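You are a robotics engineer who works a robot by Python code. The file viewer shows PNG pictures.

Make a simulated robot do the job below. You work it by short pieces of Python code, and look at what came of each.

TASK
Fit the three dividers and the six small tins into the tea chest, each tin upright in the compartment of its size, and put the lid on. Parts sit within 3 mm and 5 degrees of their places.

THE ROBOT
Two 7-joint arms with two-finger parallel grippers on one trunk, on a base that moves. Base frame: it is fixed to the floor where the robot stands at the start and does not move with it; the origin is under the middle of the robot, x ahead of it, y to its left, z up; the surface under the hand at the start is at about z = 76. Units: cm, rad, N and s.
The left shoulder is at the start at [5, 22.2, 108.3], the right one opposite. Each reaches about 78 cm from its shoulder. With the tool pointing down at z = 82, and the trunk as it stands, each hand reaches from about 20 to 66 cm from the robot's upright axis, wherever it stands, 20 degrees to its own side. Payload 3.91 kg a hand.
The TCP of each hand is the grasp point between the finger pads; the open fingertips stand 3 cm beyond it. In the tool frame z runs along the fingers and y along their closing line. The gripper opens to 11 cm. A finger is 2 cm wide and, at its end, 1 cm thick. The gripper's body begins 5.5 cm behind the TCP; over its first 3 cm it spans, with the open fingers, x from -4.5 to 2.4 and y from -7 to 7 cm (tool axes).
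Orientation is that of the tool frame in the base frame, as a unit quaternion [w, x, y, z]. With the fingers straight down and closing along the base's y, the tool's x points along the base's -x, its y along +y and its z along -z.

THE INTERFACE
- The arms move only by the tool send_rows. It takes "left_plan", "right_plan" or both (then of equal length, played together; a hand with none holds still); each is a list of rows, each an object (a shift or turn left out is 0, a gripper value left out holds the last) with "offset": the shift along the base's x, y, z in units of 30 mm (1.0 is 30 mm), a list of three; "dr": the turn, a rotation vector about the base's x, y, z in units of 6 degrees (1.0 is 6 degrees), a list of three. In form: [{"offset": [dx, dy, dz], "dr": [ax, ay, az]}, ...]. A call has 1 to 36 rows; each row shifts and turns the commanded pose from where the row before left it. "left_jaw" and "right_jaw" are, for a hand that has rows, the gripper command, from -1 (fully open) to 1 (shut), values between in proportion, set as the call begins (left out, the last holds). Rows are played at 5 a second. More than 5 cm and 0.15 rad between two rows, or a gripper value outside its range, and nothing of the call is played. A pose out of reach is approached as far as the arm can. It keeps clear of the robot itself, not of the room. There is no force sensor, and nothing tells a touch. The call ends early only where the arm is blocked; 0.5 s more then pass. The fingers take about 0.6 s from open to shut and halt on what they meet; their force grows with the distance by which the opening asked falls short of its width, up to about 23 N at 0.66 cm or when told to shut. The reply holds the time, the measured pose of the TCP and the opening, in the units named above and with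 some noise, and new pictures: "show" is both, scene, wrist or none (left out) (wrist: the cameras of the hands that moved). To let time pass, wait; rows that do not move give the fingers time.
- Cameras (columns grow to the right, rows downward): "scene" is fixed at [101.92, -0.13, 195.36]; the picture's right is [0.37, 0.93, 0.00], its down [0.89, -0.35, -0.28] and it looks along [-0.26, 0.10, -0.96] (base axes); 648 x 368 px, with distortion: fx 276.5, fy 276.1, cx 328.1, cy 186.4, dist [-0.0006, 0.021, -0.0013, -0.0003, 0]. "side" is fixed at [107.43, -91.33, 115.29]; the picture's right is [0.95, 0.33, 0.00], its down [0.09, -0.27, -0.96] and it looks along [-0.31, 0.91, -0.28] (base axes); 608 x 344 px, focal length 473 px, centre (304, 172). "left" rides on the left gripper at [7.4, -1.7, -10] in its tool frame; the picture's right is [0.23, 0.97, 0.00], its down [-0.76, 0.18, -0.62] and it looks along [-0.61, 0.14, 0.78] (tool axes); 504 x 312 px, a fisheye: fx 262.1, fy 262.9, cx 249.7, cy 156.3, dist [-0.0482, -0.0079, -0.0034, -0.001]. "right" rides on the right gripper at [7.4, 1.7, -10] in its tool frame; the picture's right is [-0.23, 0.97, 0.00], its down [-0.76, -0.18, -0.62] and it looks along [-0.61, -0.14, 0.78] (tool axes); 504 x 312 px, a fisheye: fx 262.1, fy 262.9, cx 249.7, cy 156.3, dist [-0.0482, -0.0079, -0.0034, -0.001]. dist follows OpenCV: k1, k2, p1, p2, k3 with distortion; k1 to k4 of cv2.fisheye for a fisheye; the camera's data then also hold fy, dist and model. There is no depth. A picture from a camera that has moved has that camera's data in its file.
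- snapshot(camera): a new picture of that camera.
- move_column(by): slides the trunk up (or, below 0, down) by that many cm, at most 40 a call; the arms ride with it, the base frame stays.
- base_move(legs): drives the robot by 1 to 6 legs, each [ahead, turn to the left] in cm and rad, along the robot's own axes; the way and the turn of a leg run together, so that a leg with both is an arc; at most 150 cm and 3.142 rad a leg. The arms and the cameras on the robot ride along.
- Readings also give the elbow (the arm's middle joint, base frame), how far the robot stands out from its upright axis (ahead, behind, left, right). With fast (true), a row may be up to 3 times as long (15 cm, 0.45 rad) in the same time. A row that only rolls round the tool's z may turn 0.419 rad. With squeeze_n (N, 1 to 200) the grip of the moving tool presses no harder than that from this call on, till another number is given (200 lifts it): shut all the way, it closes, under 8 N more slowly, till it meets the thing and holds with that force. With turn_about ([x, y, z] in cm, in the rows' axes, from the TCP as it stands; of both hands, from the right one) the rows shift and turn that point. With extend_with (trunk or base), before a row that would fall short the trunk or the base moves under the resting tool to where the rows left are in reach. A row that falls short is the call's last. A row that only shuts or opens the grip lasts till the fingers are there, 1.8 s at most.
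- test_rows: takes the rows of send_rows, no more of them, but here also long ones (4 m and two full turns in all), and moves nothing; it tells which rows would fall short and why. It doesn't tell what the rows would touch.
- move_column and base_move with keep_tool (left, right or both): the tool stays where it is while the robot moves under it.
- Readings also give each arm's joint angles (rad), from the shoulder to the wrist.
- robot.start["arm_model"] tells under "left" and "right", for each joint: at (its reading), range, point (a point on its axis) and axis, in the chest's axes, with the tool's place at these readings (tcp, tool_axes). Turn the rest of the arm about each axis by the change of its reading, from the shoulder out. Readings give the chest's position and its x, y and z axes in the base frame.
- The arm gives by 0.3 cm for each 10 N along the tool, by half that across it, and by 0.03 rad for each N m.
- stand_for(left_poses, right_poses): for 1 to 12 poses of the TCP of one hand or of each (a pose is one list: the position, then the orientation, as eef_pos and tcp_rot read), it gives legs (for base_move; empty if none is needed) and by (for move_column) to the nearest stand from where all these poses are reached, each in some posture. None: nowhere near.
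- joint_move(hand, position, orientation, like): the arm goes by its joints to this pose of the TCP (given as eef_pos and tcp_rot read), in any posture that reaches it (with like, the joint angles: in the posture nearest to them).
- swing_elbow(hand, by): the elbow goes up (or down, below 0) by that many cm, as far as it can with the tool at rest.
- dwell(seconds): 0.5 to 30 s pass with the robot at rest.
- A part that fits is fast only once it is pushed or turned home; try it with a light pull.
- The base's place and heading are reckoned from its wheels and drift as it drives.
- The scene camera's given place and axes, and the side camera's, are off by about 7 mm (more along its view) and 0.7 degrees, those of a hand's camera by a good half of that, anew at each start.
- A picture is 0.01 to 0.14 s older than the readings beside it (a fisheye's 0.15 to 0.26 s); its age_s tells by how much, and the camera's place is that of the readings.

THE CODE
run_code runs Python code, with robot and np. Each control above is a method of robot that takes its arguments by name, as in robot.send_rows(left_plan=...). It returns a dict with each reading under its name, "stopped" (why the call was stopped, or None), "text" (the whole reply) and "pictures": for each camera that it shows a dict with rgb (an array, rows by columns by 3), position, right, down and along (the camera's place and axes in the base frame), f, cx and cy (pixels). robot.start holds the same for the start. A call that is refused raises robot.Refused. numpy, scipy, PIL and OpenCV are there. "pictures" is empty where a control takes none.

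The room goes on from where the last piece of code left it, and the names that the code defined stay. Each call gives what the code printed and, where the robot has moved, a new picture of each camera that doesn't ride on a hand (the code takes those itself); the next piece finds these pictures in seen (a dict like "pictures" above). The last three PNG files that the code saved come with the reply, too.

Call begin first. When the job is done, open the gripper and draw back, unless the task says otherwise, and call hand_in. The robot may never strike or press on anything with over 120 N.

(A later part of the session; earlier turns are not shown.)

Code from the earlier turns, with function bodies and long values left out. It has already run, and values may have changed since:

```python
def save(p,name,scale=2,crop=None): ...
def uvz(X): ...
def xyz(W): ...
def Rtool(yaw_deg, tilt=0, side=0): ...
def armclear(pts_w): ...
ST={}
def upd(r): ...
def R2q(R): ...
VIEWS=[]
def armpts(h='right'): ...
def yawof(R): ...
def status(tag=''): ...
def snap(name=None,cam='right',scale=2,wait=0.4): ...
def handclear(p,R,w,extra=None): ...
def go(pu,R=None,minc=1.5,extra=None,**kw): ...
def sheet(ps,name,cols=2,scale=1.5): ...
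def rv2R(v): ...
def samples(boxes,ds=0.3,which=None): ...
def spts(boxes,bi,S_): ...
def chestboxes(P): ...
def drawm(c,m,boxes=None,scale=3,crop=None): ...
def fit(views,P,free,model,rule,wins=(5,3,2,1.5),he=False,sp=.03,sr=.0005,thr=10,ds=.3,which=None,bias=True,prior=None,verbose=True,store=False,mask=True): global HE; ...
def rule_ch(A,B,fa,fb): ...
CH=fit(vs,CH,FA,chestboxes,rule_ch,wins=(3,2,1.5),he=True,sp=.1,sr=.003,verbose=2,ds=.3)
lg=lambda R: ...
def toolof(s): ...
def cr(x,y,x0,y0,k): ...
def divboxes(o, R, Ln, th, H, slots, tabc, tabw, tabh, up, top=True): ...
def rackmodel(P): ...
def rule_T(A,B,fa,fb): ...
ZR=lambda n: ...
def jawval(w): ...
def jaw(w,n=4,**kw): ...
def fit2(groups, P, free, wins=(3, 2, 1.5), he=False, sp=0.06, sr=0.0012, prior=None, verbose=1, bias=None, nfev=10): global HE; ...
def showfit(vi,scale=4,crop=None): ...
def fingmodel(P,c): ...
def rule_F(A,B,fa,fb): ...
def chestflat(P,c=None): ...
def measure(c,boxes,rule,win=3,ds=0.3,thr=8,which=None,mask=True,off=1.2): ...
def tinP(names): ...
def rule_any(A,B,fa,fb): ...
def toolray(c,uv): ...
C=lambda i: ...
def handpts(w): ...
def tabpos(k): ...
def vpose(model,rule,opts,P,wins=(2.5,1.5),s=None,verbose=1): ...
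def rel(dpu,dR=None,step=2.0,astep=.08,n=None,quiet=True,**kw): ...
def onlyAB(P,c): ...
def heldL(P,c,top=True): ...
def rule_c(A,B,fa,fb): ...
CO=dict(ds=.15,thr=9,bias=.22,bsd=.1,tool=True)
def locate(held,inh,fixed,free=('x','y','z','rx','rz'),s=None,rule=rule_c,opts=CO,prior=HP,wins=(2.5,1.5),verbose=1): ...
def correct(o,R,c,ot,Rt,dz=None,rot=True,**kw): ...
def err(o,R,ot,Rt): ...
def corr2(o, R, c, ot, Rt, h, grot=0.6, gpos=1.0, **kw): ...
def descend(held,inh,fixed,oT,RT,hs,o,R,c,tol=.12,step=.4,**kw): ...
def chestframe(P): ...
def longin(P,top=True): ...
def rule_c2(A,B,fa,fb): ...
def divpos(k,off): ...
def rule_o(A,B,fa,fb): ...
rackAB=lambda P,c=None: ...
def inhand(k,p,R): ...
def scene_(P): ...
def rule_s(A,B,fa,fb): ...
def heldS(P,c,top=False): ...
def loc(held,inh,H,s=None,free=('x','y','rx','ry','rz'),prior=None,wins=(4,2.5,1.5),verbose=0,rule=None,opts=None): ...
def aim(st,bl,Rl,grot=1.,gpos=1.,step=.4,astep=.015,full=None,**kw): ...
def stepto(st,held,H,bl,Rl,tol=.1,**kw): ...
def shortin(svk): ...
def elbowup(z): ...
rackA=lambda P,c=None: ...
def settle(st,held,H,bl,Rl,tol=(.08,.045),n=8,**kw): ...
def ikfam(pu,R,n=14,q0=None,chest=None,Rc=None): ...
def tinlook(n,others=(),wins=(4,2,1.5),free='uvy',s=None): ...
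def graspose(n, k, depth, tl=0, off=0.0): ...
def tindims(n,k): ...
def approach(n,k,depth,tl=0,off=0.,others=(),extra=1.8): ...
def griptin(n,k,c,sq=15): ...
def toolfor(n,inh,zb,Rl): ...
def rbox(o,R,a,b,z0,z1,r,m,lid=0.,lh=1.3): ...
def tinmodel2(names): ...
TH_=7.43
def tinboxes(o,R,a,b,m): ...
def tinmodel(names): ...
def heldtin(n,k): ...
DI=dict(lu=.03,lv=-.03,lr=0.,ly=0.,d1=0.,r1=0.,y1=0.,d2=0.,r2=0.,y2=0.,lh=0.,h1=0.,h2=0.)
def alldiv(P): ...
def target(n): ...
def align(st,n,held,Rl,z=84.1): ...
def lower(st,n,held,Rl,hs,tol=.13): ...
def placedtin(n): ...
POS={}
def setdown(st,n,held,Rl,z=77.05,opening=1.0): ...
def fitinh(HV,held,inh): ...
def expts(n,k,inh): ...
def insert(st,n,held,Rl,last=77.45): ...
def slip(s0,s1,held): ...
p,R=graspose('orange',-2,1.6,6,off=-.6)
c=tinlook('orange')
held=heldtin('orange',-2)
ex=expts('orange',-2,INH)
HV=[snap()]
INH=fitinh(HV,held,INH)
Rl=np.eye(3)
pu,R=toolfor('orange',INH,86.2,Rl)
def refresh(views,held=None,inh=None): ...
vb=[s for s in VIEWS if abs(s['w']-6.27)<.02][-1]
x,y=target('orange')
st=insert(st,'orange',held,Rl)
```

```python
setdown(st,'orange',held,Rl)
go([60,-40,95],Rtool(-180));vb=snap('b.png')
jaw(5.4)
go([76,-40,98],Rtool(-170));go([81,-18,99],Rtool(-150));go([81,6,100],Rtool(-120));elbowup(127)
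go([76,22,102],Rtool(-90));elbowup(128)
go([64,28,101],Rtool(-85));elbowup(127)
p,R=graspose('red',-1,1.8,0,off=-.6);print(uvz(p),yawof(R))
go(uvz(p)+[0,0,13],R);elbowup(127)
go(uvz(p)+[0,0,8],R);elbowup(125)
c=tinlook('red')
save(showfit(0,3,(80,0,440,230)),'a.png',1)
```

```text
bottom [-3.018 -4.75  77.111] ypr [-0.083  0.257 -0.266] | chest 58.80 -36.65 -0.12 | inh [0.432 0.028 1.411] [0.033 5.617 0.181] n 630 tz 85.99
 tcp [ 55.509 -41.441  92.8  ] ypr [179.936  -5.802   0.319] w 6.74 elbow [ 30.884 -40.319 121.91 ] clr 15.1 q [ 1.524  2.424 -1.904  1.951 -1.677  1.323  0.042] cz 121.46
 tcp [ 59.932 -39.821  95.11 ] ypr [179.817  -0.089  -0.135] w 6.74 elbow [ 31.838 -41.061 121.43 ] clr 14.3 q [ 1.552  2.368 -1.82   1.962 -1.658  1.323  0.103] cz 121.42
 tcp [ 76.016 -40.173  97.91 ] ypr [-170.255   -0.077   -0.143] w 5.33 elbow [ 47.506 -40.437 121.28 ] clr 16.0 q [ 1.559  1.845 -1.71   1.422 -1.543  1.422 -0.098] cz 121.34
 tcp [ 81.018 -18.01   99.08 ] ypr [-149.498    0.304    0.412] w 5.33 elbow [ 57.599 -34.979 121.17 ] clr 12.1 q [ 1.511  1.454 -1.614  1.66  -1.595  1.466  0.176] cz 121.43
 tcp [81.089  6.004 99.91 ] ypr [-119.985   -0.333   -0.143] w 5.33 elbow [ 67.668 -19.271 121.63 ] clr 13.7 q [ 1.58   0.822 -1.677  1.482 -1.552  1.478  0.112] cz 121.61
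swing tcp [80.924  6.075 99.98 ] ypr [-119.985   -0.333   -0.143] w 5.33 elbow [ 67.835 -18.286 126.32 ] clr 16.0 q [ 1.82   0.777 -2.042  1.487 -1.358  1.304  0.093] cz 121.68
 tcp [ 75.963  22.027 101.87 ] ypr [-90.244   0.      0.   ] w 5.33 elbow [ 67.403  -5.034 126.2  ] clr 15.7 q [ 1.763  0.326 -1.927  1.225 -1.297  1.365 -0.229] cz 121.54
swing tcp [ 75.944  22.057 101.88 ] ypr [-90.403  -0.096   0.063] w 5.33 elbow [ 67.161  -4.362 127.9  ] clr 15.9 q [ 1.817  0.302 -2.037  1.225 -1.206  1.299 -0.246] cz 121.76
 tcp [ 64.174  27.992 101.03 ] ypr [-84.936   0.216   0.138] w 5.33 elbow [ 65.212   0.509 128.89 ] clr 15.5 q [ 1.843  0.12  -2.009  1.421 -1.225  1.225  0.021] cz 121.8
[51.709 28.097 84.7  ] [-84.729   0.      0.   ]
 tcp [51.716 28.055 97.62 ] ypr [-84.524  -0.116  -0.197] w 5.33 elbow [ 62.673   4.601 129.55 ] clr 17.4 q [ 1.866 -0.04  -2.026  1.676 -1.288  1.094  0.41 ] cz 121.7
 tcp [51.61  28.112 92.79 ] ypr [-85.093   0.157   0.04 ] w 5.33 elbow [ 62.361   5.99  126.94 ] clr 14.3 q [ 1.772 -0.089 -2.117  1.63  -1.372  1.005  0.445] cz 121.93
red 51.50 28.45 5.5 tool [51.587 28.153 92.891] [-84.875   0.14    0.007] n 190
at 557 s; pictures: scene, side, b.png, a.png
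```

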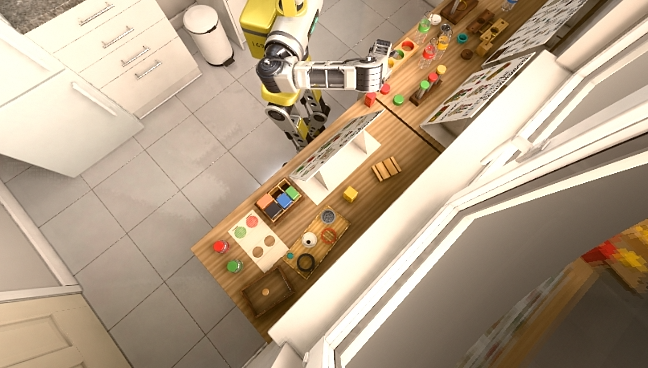

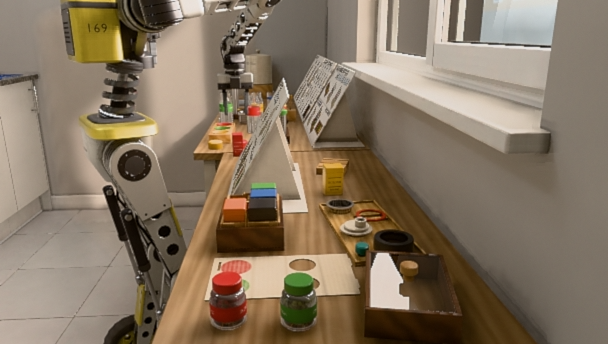

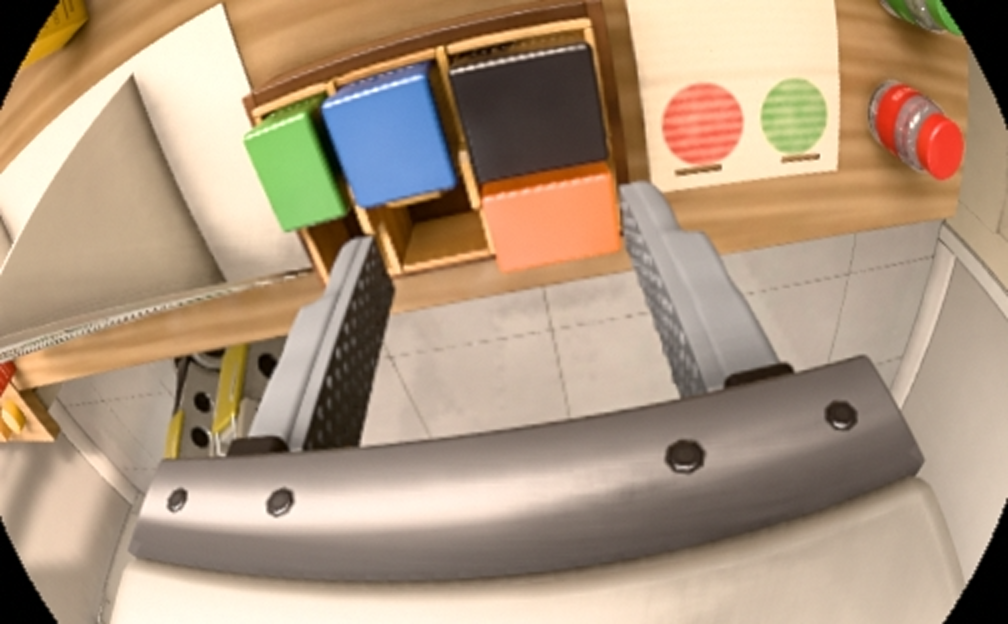

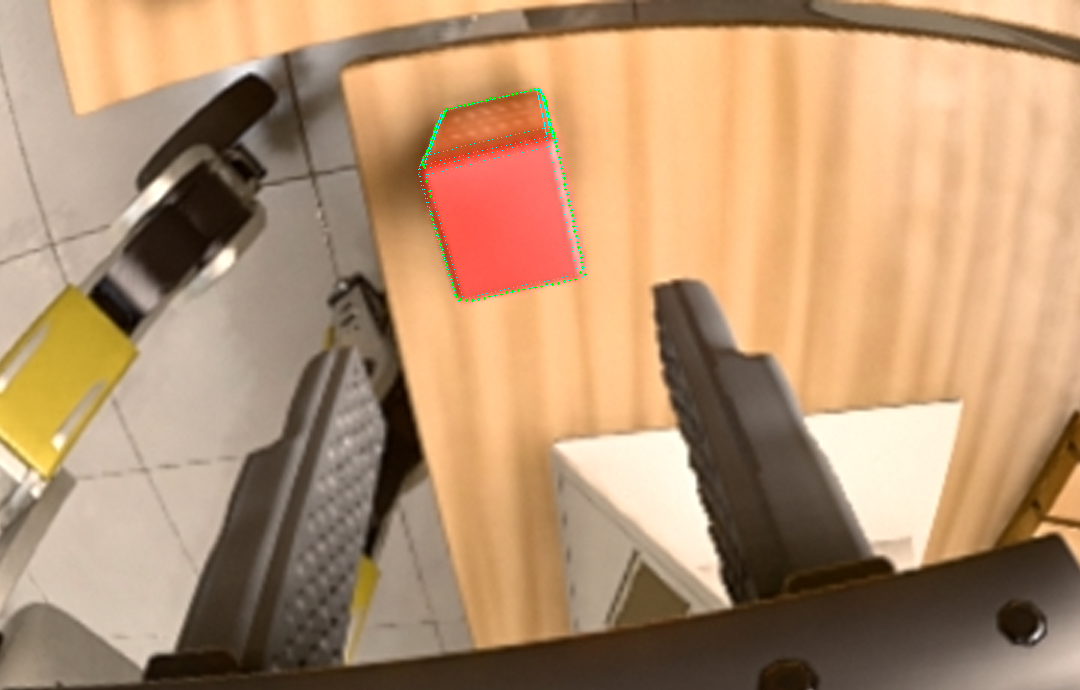

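```python
c=approach('red',-1,1.8,0,off=-.6)
a=showfit(0,3,(140,20,380,200))
assert abs(((c['toolp']-graspose('red',-1,1.8,0,-.6)[0])@c['toolR'])).max()<.2
INH=griptin('red',-1,c);held=heldtin('red',-1);ex=expts('red',-1,INH)
rel([0,0,1.5],step=.7)
go([52,28,99],extra=ex)
go([65,28,102],Rtool(-85),extra=ex)
go([78,21,101],Rtool(-110),extra=ex)
go([81,4,100],Rtool(-150),extra=ex)
go([80,-18,99],Rtool(-190),extra=ex);HV=[snap()]
go([79,-30,99],Rtool(-200),extra=ex);HV.append(snap())
go([72,-41,98],Rtool(-180),extra=ex);HV.append(snap())
INH=fitinh(HV,held,INH)
sheet([a]+[showfit(i,3,(140,20,380,200)) for i in range(3)],'b.png',2,.75)
pu,R=toolfor('red',INH,86.2,Rl);print(pu,yawof(R))
print([round(handclear(xyz(toolfor('red',INH,z,Rl)[0]),R,4.6,ex),2) for z in (86,84,82,80,78,77.1)])
go([56,-38,96],R,extra=ex);go(pu,R,extra=ex)
refresh([(vb,False),(snap(),True)],held,INH)
st=loc(held,INH,TH_,free=(),s=VIEWS[-1])
save(showfit(0,4,(100,0,460,230)),'a.png',1)
```

```text
red 51.48 28.44 5.7 tool [51.601 28.146 92.922] [-84.886   0.132   0.   ] n 188
red 51.61 28.47 5.9 tool [51.605 27.823 87.664] [-84.512   0.116   0.094] n 196
 tcp [51.63  27.831 87.49 ] ypr [-84.681   0.157   0.04 ] w 5.33 elbow [ 62.229   6.942 123.29 ] clr 11.2 q [ 1.679 -0.119 -2.19   1.583 -1.45   0.939  0.459] cz 121.46
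red 51.54 28.55 5.6 tool [51.621 27.945 84.683] [-84.031   0.103   0.031] n 198
 tcp [51.628 27.952 84.65 ] ypr [-84.071   0.099  -0.058] w 5.33 elbow [ 62.416   6.468 119.94 ] clr 9.0 q [ 1.566 -0.112 -2.185  1.52  -1.543  0.956  0.449] cz 121.51
grasp error in tool axes [-0.008  0.022  0.017] [-0.031  0.103 -0.326]
in hand [ 0.606 -0.019  1.184] [ 0.031 -0.103  0.326]
grip 3.51 (4.05, 3.57)
 tcp [51.905 28.038 99.08 ] ypr [-84.071   0.099  -0.058] w 3.51 elbow [ 63.24    3.798 128.89 ] clr 17.5 q [ 1.848 -0.003 -1.96   1.686 -1.319  1.164  0.407] cz 121.43
 tcp [ 65.138  27.977 101.91 ] ypr [-84.838  -0.354   0.077] w 3.51 elbow [ 65.874  -0.226 128.03 ] clr 15.9 q [ 1.82   0.141 -1.943  1.388 -1.257  1.302 -0.003] cz 121.44
 tcp [ 77.989  21.091 101.04 ] ypr [-110.097   -0.005    0.162] w 3.51 elbow [ 67.483  -4.775 126.92 ] clr 15.6 q [ 1.801  0.321 -2.033  1.173 -1.211  1.311  0.033] cz 120.98
 tcp [80.904  4.023 99.79 ] ypr [-149.755   -0.102   -0.052] w 3.51 elbow [ 66.781 -20.008 127.97 ] clr 15.9 q [ 1.93   0.806 -2.192  1.536 -1.293  1.236  0.576] cz 121.12
 tcp [ 80.075 -18.047  99.09 ] ypr [169.94    0.355  -0.074] w 3.51 elbow [ 56.731 -35.245 121.9  ] clr 12.5 q [ 2.004  1.47  -2.136  1.702 -1.55   1.428  0.895] cz 121.11
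 tcp [ 78.969 -29.997  99.19 ] ypr [160.051   0.007  -0.229] w 3.51 elbow [ 51.49  -38.898 119.21 ] clr 12.5 q [ 2.     1.717 -2.032  1.58  -1.63   1.534  0.724] cz 121.11
 tcp [ 72.019 -41.063  97.85 ] ypr [179.569   0.044   0.36 ] w 3.51 elbow [ 43.05  -40.778 116.05 ] clr 15.4 q [ 1.969  2.026 -1.887  1.569 -1.747  1.614  0.072] cz 120.98
win 1.5 [(449, 0.202)] bias [0.284]
x=0.612(0.015) y=0.028(0.009) z=1.156(0.019) rx=0.001(0.001) ry=-0.001(0.002) rz=0.006(0.004)
[ 55.235 -30.763  94.785] [-179.768    0.077    0.043]
[np.float64(2.8), np.float64(2.8), np.float64(2.46), np.float64(1.68), np.float64(1.27), np.float64(1.2)]
 tcp [ 56.128 -37.937  96.09 ] ypr [-179.375    0.296   -0.288] w 3.51 elbow [ 27.289 -38.658 117.58 ] clr 15.6 q [ 1.71   2.548 -1.812  2.129 -1.751  1.492  0.091] cz 121.29
 tcp [ 55.354 -30.764  94.81 ] ypr [-179.847   -0.023    0.112] w 3.51 elbow [ 29.293 -39.867 122.49 ] clr 12.0 q [ 1.492  2.464 -1.88   2.356 -1.789  1.278  0.414] cz 121.49
win 1.5 [(827, 0.184), (547, 0.19)] bias [0.138 0.075]
cu=58.755(0.044) cv=-36.643(0.045) yaw=-0.007(0.001) lu=-0.040(0.021) d1=-0.003(0.010) d2=0.048(0.013) lr=-0.001(0.010) r1=-0.012(0.004) r2=-0.000(0.008) blue_x=2.355(0.015) blue_yy=1.204(0.015) blue_r=-0.005(0.006) blue_dz=-0.026(0.036) green_x=2.285(0.018) green_yy=5.796(0.020) green_r=0.003(0.007) green_dz=-0.016(0.041) black_x=2.231(0.015) black_yy=-4.724(0.012) black_r=-0.004(0.004) black_dz=-0.051(0.039) orange_x=-2.957(0.020) orange_yy=-4.736(0.015) orange_r=-0.002(0.006) orange_dz=-0.087(0.035)
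bottom [-2.905  5.871 86.234] ypr [ 0.036  0.067 -0.095] | chest 58.77 -36.65 -0.28 | inh [0.612 0.028 1.156] [ 0.043 -0.077  0.356] n 726 tz 94.82
at 582 s; pictures: scene, side, b.png, a.png
```

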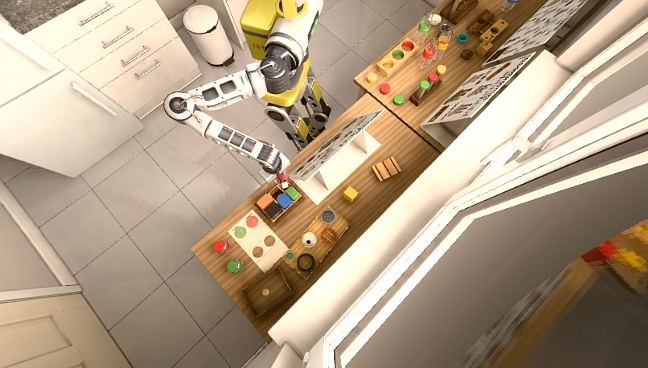

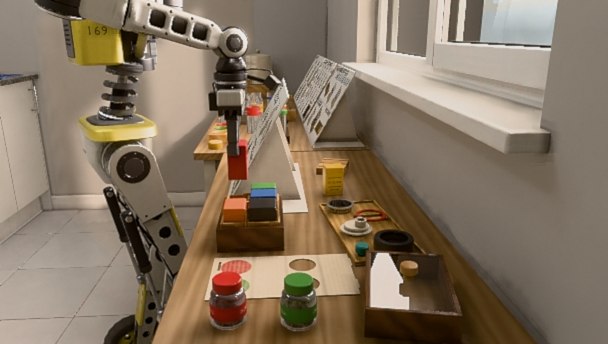

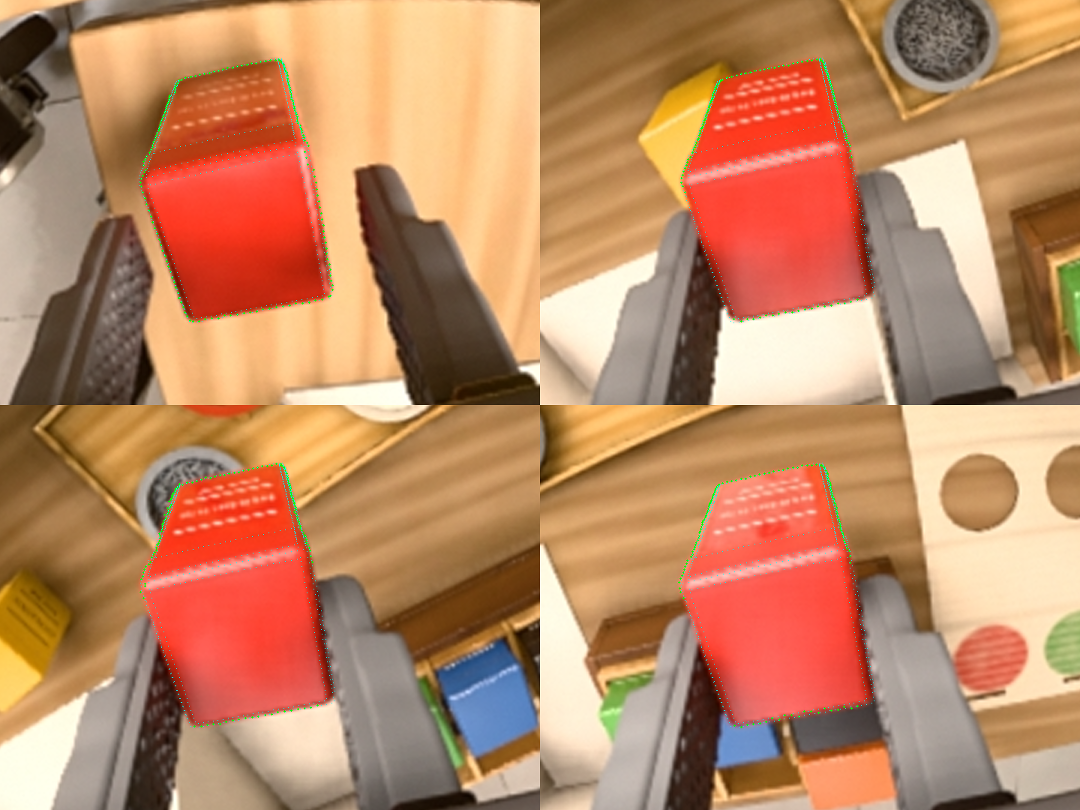

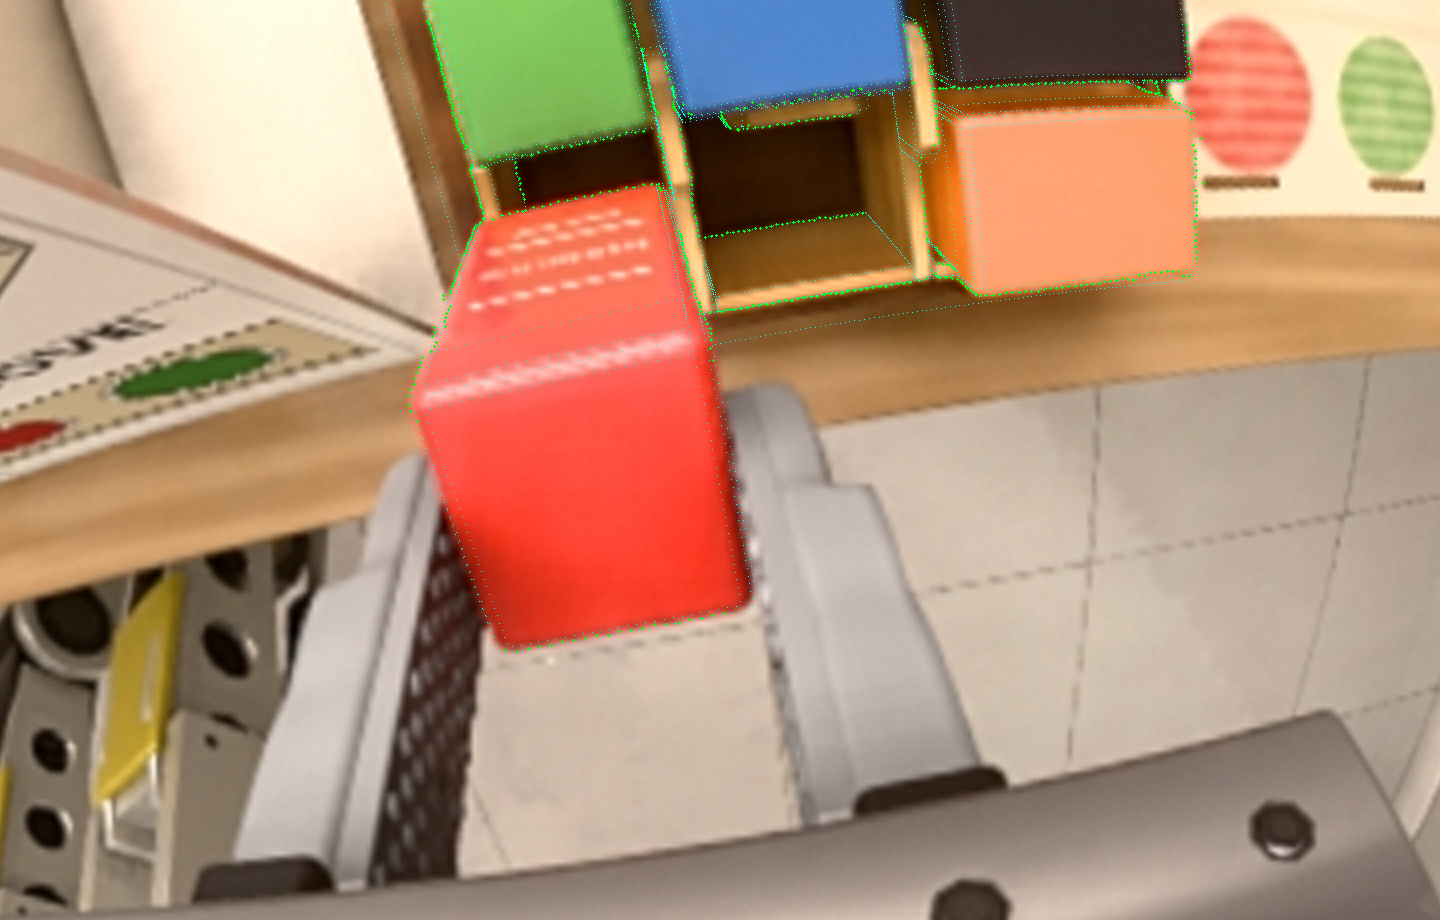

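```python
x,y=target('red');aim(st,[x,y,85.1],Rl,grot=.5,step=.6);st=loc(held,INH,TH_,free=())
st=settle(st,held,TH_,[x,y,85.1],Rl,tol=(.08,.08),free=())
st=insert(st,'red',held,Rl)
save(showfit(0,4,(100,0,460,230)),'a.png',1)
```

```text
bottom [-3.039  5.804 85.058] ypr [ 0.133  0.013 -0.069] | chest 58.65 -36.67 -0.35 | inh [0.612 0.028 1.156] [ 0.043 -0.077  0.356] n 681 tz 93.64
bottom [-3.     5.84  84.062] ypr [ 0.102 -0.009 -0.118] | chest 58.71 -36.65 -0.28 | inh [0.612 0.028 1.156] [ 0.043 -0.077  0.356] n 662 tz 92.65
    slip [0. 0.]
bottom [-2.981  5.858 83.216] ypr [ 0.155 -0.05  -0.058] | chest 58.73 -36.64 -0.36 | inh [0.612 0.028 1.156] [ 0.043 -0.077  0.356] n 648 tz 91.80
    slip [0. 0.]
bottom [-3.013  5.828 82.2  ] ypr [ 0.114 -0.033 -0.14 ] | chest 58.72 -36.60 -0.27 | inh [0.612 0.028 1.156] [ 0.043 -0.077  0.356] n 611 tz 90.78
    slip [0. 0.]
bottom [-2.994  5.859 81.366] ypr [-0.036  0.075 -0.149] | chest 58.74 -36.60 -0.10 | inh [0.612 0.028 1.156] [ 0.043 -0.077  0.356] n 590 tz 89.95
    slip [0. 0.]
bottom [-2.976  5.886 80.796] ypr [-0.068  0.024 -0.174] | chest 58.73 -36.61 -0.04 | inh [0.612 0.028 1.156] [ 0.043 -0.077  0.356] n 576 tz 89.38
    slip [0. 0.]
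bottom [-2.991  5.839 80.056] ypr [-0.077  0.086 -0.203] | chest 58.65 -36.58 -0.12 | inh [0.612 0.028 1.156] [ 0.043 -0.077  0.356] n 542 tz 88.64
    slip [0. 0.]
bottom [-3.038  5.806 78.588] ypr [ 0.035  0.029 -0.208] | chest 58.66 -36.58 -0.25 | inh [0.612 0.028 1.156] [ 0.043 -0.077  0.356] n 540 tz 87.17
    slip [0. 0.]
bottom [-3.032  5.823 77.454] ypr [ 0.236 -0.002 -0.137] | chest 58.72 -36.57 -0.44 | inh [0.612 0.028 1.156] [ 0.043 -0.077  0.356] n 560 tz 86.04
    slip [0. 0.]
 tcp [ 55.155 -30.721  86.09 ] ypr [-179.847   -0.023    0.112] w 3.51 elbow [ 34.051 -41.238 122.07 ] clr 7.6 q [ 1.466  2.29  -2.199  2.22  -1.99   0.981  0.536] cz 121.12
at 597 s; pictures: scene, side, a.png
```

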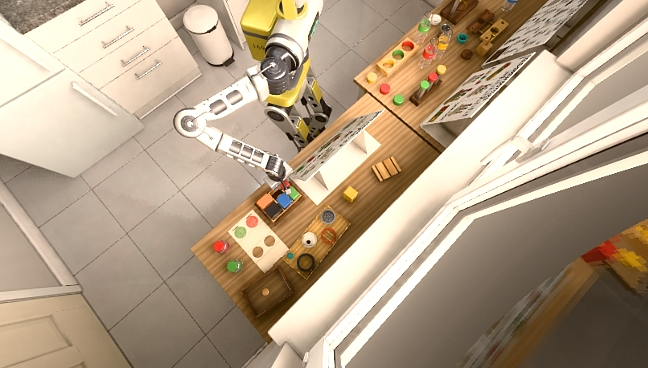

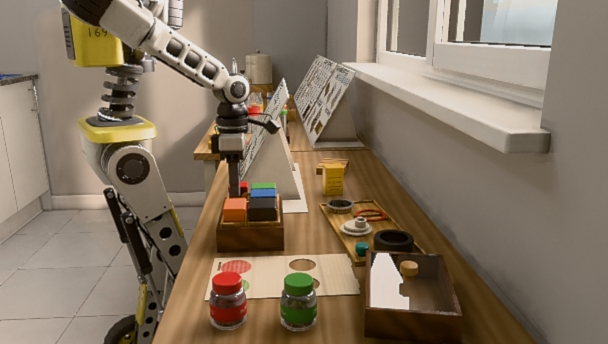

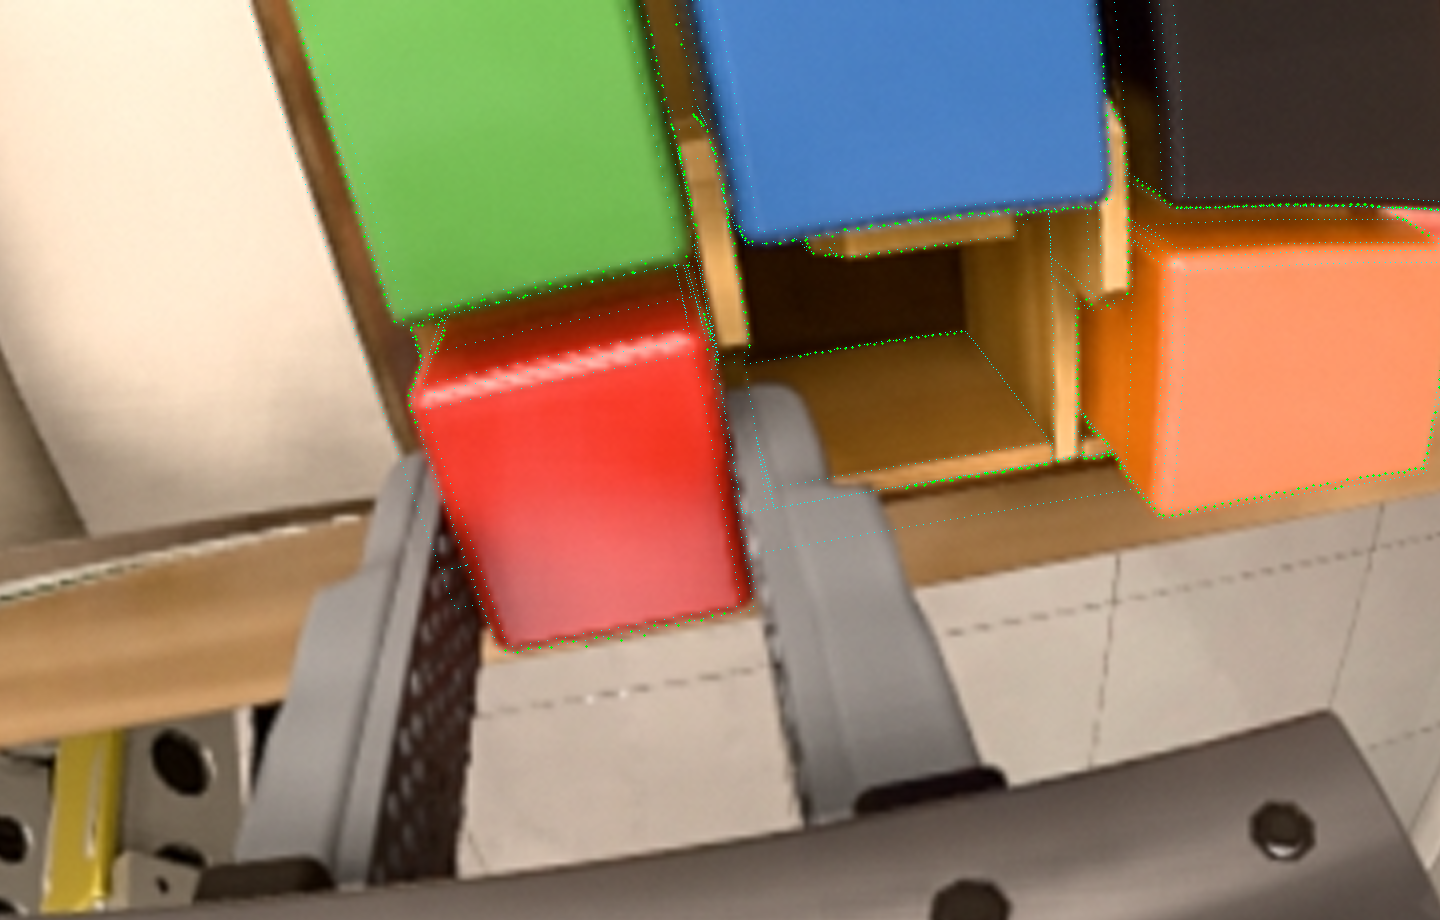

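```python
setdown(st,'red',held,Rl,opening=.8)
go([57,-35,95],Rtool(-180));go([60,-38,95],Rtool(-180));vb=snap('b.png')
jaw(6.5)
go([76,-40,98],Rtool(-220));go([81,-20,97],Rtool(-260))
p,R=graspose('yellow',-3,.8,0);go(uvz(p)+[0,0,8],R);elbowup(124)
c=approach('yellow',-3,.8,0)
save(showfit(0,3,(80,0,440,230)),'a.png',1)
```

```text
bottom [-2.976  5.755 77.026] ypr [ 0.19   0.056 -0.156] | chest 58.74 -36.56 -0.34 | inh [0.612 0.028 1.156] [ 0.043 -0.077  0.356] n 536 tz 85.61
 tcp [ 55.228 -30.829  92.7  ] ypr [-179.847   -0.023    0.112] w 4.34 elbow [ 31.067 -40.224 124.34 ] clr 10.8 q [ 1.398  2.405 -1.943  2.327 -1.826  1.133  0.454] cz 121.51
 tcp [ 56.966 -35.031  94.94 ] ypr [179.681  -0.112  -0.023] w 4.34 elbow [ 30.514 -40.169 124.56 ] clr 12.8 q [ 1.388  2.423 -1.817  2.19  -1.672  1.194  0.276] cz 121.49
 tcp [ 60.044 -38.135  94.92 ] ypr [-179.848    0.318   -0.402] w 4.34 elbow [ 32.711 -40.732 123.9  ] clr 13.1 q [ 1.426  2.342 -1.806  2.019 -1.621  1.218  0.169] cz 121.53
 tcp [ 75.916 -39.901  97.95 ] ypr [140.061  -0.421   0.292] w 6.54 elbow [ 47.633 -40.219 122.13 ] clr 15.9 q [ 1.422  1.84  -1.616  1.431 -1.503  1.398  0.782] cz 121.27
 tcp [ 81.209 -19.979  96.93 ] ypr [99.882  0.194 -0.365] w 6.54 elbow [ 57.088 -35.629 120.17 ] clr 10.7 q [ 1.372  1.482 -1.527  1.625 -1.604  1.415  2.044] cz 121.27
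 tcp [ 78.132 -12.786  93.88 ] ypr [94.749  0.197 -0.118] w 6.54 elbow [ 59.189 -33.631 120.14 ] clr 8.3 q [ 1.319  1.377 -1.576  1.772 -1.672  1.339  2.393] cz 121.66
swing tcp [ 78.078 -12.86   93.69 ] ypr [94.907  0.059  0.098] w 6.54 elbow [ 60.178 -32.611 123.33 ] clr 9.1 q [ 1.981  1.325 -2.337  1.777 -1.546  1.196  2.395] cz 121.03
yellow 78.33 -12.73 3.9 tool [ 78.206 -12.699  93.813] [94.916  0.328  0.212] n 196
yellow 78.28 -12.78 4.4 tool [ 78.262 -12.764  87.716] [94.032 -0.018 -0.224] n 177
 tcp [ 78.272 -12.814  87.78 ] ypr [93.983 -0.119 -0.196] w 6.43 elbow [ 61.716 -31.306 121.4  ] clr 5.3 q [ 1.719  1.262 -2.255  1.688 -1.592  1.025  2.419] cz 121.25
yellow 78.29 -12.88 4.4 tool [ 78.297 -12.867  85.658] [93.973 -0.374  0.169] n 200
 tcp [ 78.258 -12.873  85.63 ] ypr [93.982 -0.392  0.238] w 6.43 elbow [ 61.651 -30.678 120.34 ] clr 4.1 q [ 1.618  1.25  -2.185  1.653 -1.597  0.998  2.405] cz 120.84
grasp error in tool axes [-0.014 -0.009  0.042] [-0.167 -0.375  0.472]
at 618 s; pictures: scene, side, b.png, a.png
```

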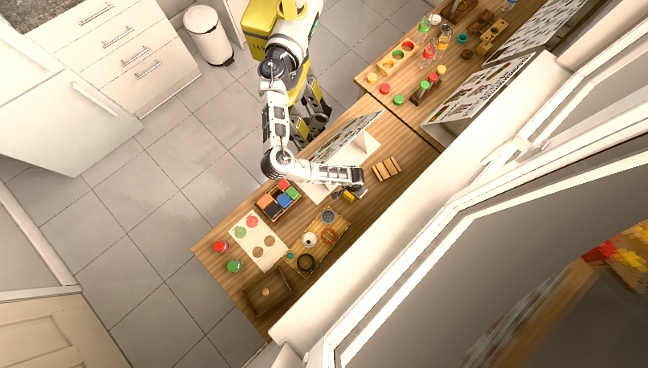

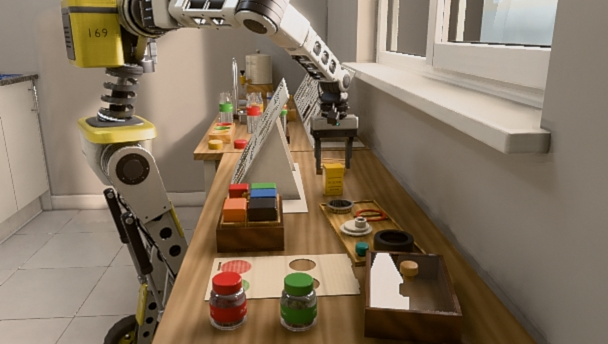

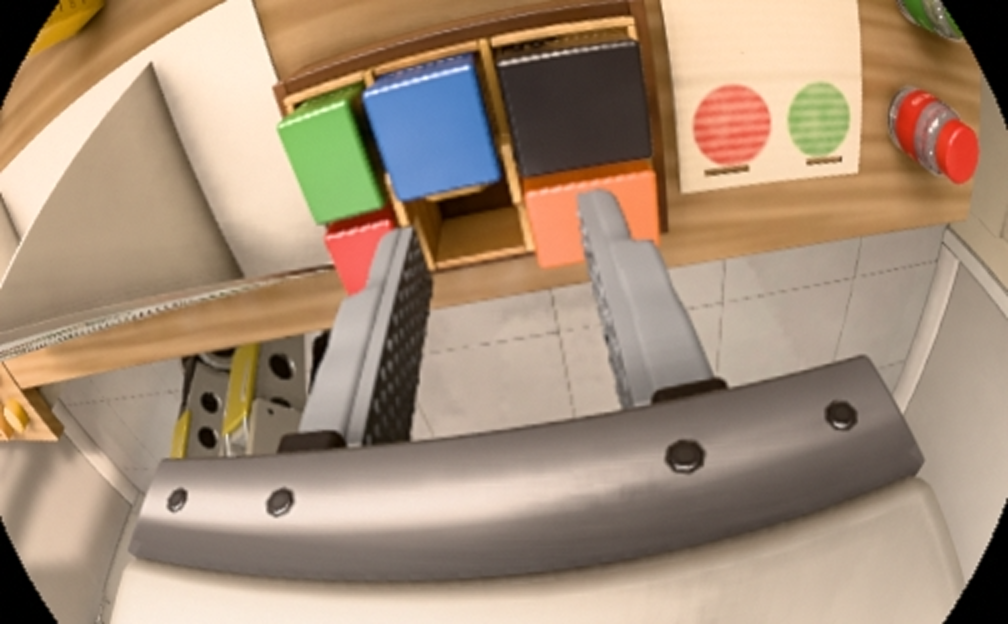

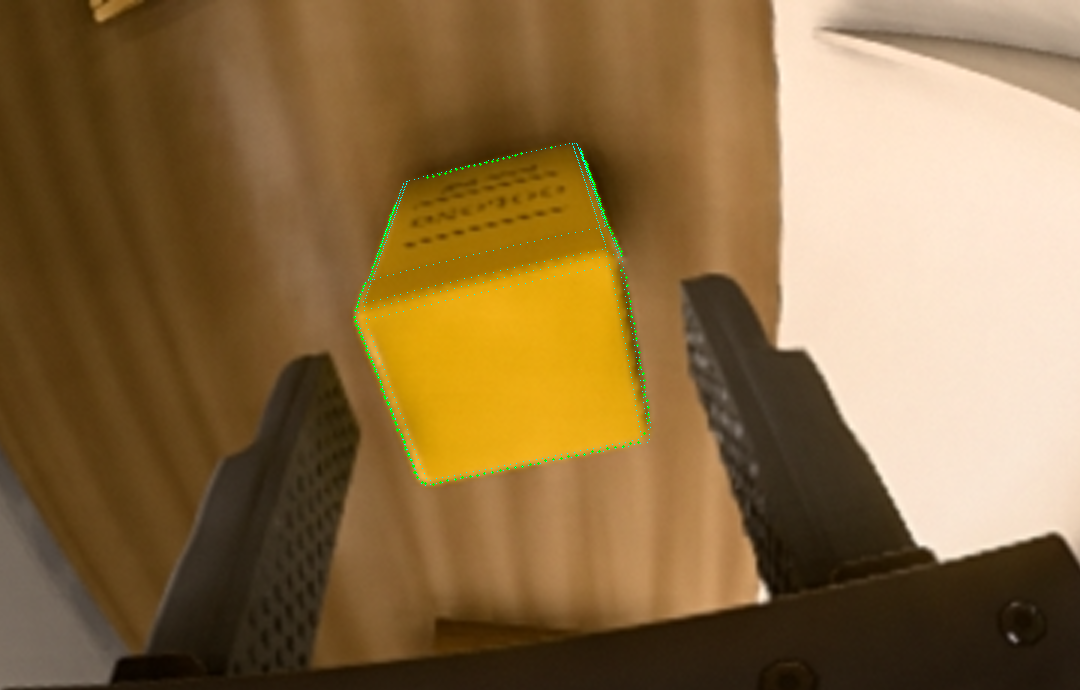

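```python
INH=griptin('yellow',-3,c,sq=15);held=heldtin('yellow',-3);ex=expts('yellow',-3,INH)
rel([0,0,.8],step=.3);s1=snap();upd(robot.dwell(seconds=2));s2=snap()
Q1=fitinh([s1],held,INH);Q2=fitinh([s2],held,INH);print(ST['right_grip_width'])
save(showfit(0,3,(80,0,440,230)),'a.png',1)
```

```text
in hand [0.028 0.003 2.158] [ 0.167  0.375 -0.472]
grip 4.65 (4.05, 4.63)
win 1.5 [(150, 0.12)] bias [0.143]
x=0.039(0.021) y=0.030(0.010) z=2.197(0.029) rx=0.002(0.002) ry=0.002(0.003) rz=-0.005(0.004)
win 1.5 [(152, 0.125)] bias [0.145]
x=0.037(0.021) y=0.029(0.010) z=2.193(0.030) rx=0.003(0.002) ry=0.002(0.003) rz=-0.004(0.004)
4.65
at 624 s; pictures: scene, side, a.png
```

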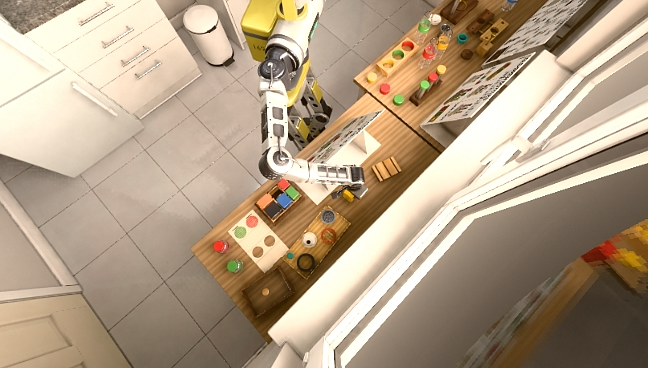

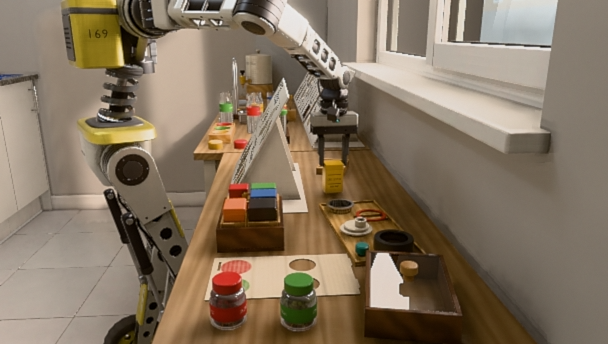

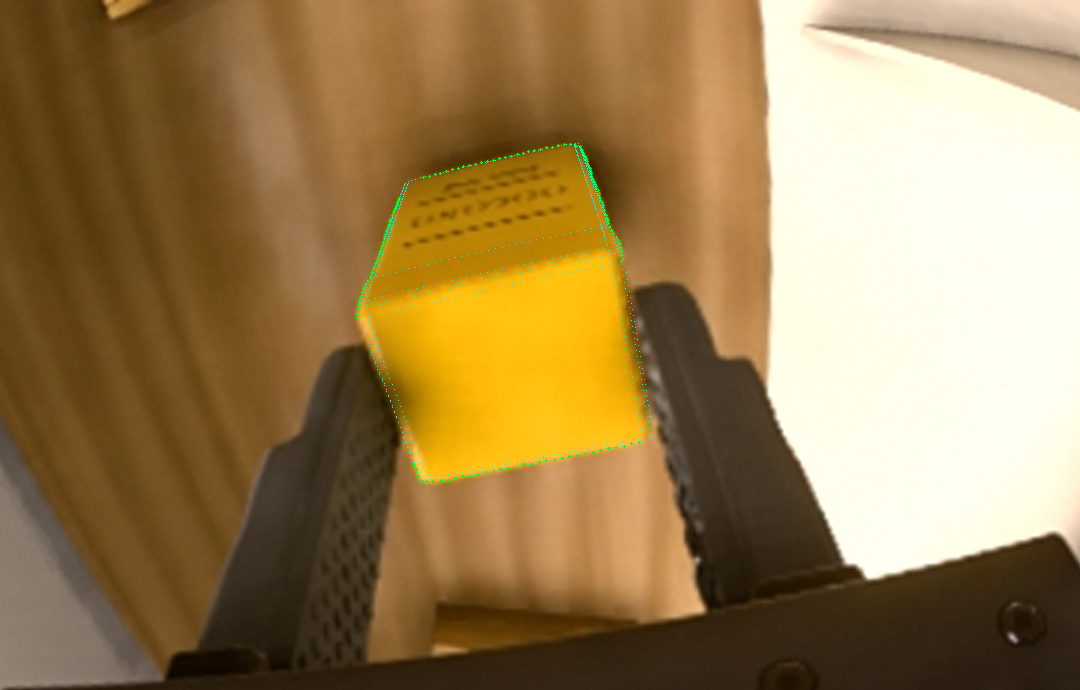

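```python
go([79,-13,97],extra=ex,step=1.5)
go([80,-20,98],Rtool(-210),extra=ex,step=1.5,astep=.06);HV=[snap()]
go([79,-30,99],Rtool(-200),extra=ex,step=1.5,astep=.06);HV.append(snap())
go([72,-41,98],Rtool(-180),extra=ex,step=1.5,astep=.06);HV.append(snap())
INH=fitinh(HV,held,INH)
pu,R=toolfor('yellow',INH,86.0,Rl);print(pu,yawof(R))
go([59,-37.5,96.5],R,extra=ex,step=1.5);go(pu,R,extra=ex,step=1.)
refresh([(vb,False),(snap(),True)],held,INH)
st=loc(held,INH,TH_,free=(),s=VIEWS[-1])
a=showfit(0,3,(100,0,460,230))
x,y=target('yellow');aim(st,[x,y,85.1],Rl,grot=.5,step=.6);st=loc(held,INH,TH_,free=())
st=settle(st,held,TH_,[x,y,85.1],Rl,tol=(.08,.08),free=())
zl=84.58+.15+(3-INH['z'])-TH_;print(zl)
st=insert(st,'yellow',held,Rl,last=zl)
sheet([a,showfit(0,3,(100,0,460,230))],'a.png',1,1)
save(robot.snapshot(camera='side')['pictures']['side'],'b.png',8,(200,130,300,260))
```

```text
tcp [ 79.117 -13.105  96.87 ] ypr [94.08  -0.452  0.14 ] w 4.65 elbow [ 59.597 -33.143 122.21 ] clr 11.4 q [ 1.796  1.368 -2.009  1.749 -1.557  1.344  2.37 ] cz 121.42
 tcp [ 79.946 -19.823  98.17 ] ypr [149.505  -0.007  -0.114] w 4.65 elbow [ 56.248 -35.754 121.27 ] clr 11.7 q [ 1.778  1.511 -1.927  1.682 -1.576  1.419  1.199] cz 121.42
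 tcp [ 79.11  -30.047  98.96 ] ypr [160.284   0.111   0.118] w 4.65 elbow [ 51.544 -38.572 119.67 ] clr 12.6 q [ 1.801  1.705 -1.864  1.578 -1.606  1.506  0.724] cz 121.0
 tcp [ 71.9   -41.088  98.11 ] ypr [179.929   0.201   0.159] w 4.65 elbow [ 42.983 -41.033 117.81 ] clr 15.8 q [ 1.876  2.019 -1.847  1.571 -1.703  1.571  0.07 ] cz 121.24
win 1.5 [(490, 0.182)] bias [0.069]
x=-0.001(0.015) y=0.002(0.007) z=2.227(0.019) rx=0.002(0.002) ry=0.008(0.002) rz=-0.008(0.003)
[ 55.793 -35.44   95.657] [179.246  -0.465   0.09 ]
 tcp [ 59.101 -37.42   96.46 ] ypr [179.57   -0.426  -0.204] w 4.65 elbow [ 30.185 -39.895 115.58 ] clr 13.9 q [ 1.801  2.449 -1.808  2.075 -1.763  1.587  0.155] cz 120.91
 tcp [ 55.769 -35.502  95.79 ] ypr [179.096  -0.629   0.225] w 4.65 elbow [ 27.409 -39.309 119.13 ] clr 14.1 q [ 1.656  2.529 -1.834  2.211 -1.756  1.456  0.22 ] cz 121.42
win 1.5 [(760, 0.184), (529, 0.198)] bias [ 0.152 -0.003]
cu=58.770(0.044) cv=-36.636(0.046) yaw=-0.006(0.001) lu=-0.048(0.021) d1=-0.010(0.017) d2=0.031(0.014) lr=-0.003(0.010) r1=0.002(0.005) r2=0.004(0.005) blue_x=2.370(0.022) blue_yy=1.199(0.020) blue_r=-0.002(0.005) blue_dz=-0.076(0.055) green_x=2.347(0.029) green_yy=5.781(0.032) green_r=0.005(0.005) green_dz=0.012(0.066) black_x=2.273(0.019) black_yy=-4.691(0.016) black_r=-0.001(0.004) black_dz=0.067(0.049) orange_x=-2.962(0.027) orange_yy=-4.748(0.017) orange_r=-0.007(0.005) orange_dz=-0.080(0.048) red_x=-2.994(0.035) red_yy=5.792(0.037) red_r=0.010(0.009) red_dz=-0.027(0.083)
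bottom [-3.095  1.13  86.112] ypr [0.084 0.316 0.027] | chest 58.79 -36.62 -0.59 | inh [-0.001  0.002  2.227] [ 0.089  0.465 -0.43 ] n 726 tz 95.77
bottom [-2.948  1.085 85.104] ypr [-0.007  0.013 -0.353] | chest 58.73 -36.64 -0.56 | inh [-0.001  0.002  2.227] [ 0.089  0.465 -0.43 ] n 709 tz 94.76
78.07313996617654
bottom [-2.973  1.107 83.941] ypr [ 0.023  0.012 -0.289] | chest 58.71 -36.68 -0.54 | inh [-0.001  0.002  2.227] [ 0.089  0.465 -0.43 ] n 683 tz 93.60
    slip [0. 0.]
bottom [-2.971  1.077 83.29 ] ypr [ 0.06   0.072 -0.314] | chest 58.66 -36.55 -0.67 | inh [-0.001  0.002  2.227] [ 0.089  0.465 -0.43 ] n 665 tz 92.95
    slip [0. 0.]
bottom [-2.928  1.114 82.123] ypr [ 0.028 -0.026 -0.289] | chest 58.70 -36.59 -0.59 | inh [-0.001  0.002  2.227] [ 0.089  0.465 -0.43 ] n 575 tz 91.78
    slip [0. 0.]
bottom [-2.956  1.15  81.484] ypr [ 0.04  -0.073  0.141] | chest 58.77 -36.65 -0.57 | inh [-0.001  0.002  2.227] [ 0.089  0.465 -0.43 ] n 524 tz 91.14
    slip [0. 0.]
bottom [-2.94   1.112 80.867] ypr [-0.076 -0.097  0.193] | chest 58.69 -36.62 -0.51 | inh [-0.001  0.002  2.227] [ 0.089  0.465 -0.43 ] n 575 tz 90.52
    slip [0. 0.]
bottom [-2.939  1.207 79.971] ypr [ 0.019 -0.17   0.177] | chest 58.84 -36.62 -0.53 | inh [-0.001  0.002  2.227] [ 0.089  0.465 -0.43 ] n 588 tz 89.63
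    slip [0. 0.]
bottom [-3.009  1.147 78.596] ypr [ 0.054 -0.075  0.174] | chest 58.76 -36.67 -0.58 | inh [-0.001  0.002  2.227] [ 0.089  0.465 -0.43 ] n 578 tz 88.25
    slip [0. 0.]
bottom [-2.92   1.155 78.07 ] ypr [-0.076  0.005  0.227] | chest 58.70 -36.56 -0.47 | inh [-0.001  0.002  2.227] [ 0.089  0.465 -0.43 ] n 598 tz 87.73
    slip [0. 0.]
 tcp [ 55.763 -35.467  87.64 ] ypr [179.097  -0.359   0.045] w 4.65 elbow [ 32.751 -40.891 123.22 ] clr 10.1 q [ 1.419  2.332 -2.098  2.094 -1.819  0.977  0.326] cz 121.31
at 653 s; pictures: scene, side, a.png, b.png
```

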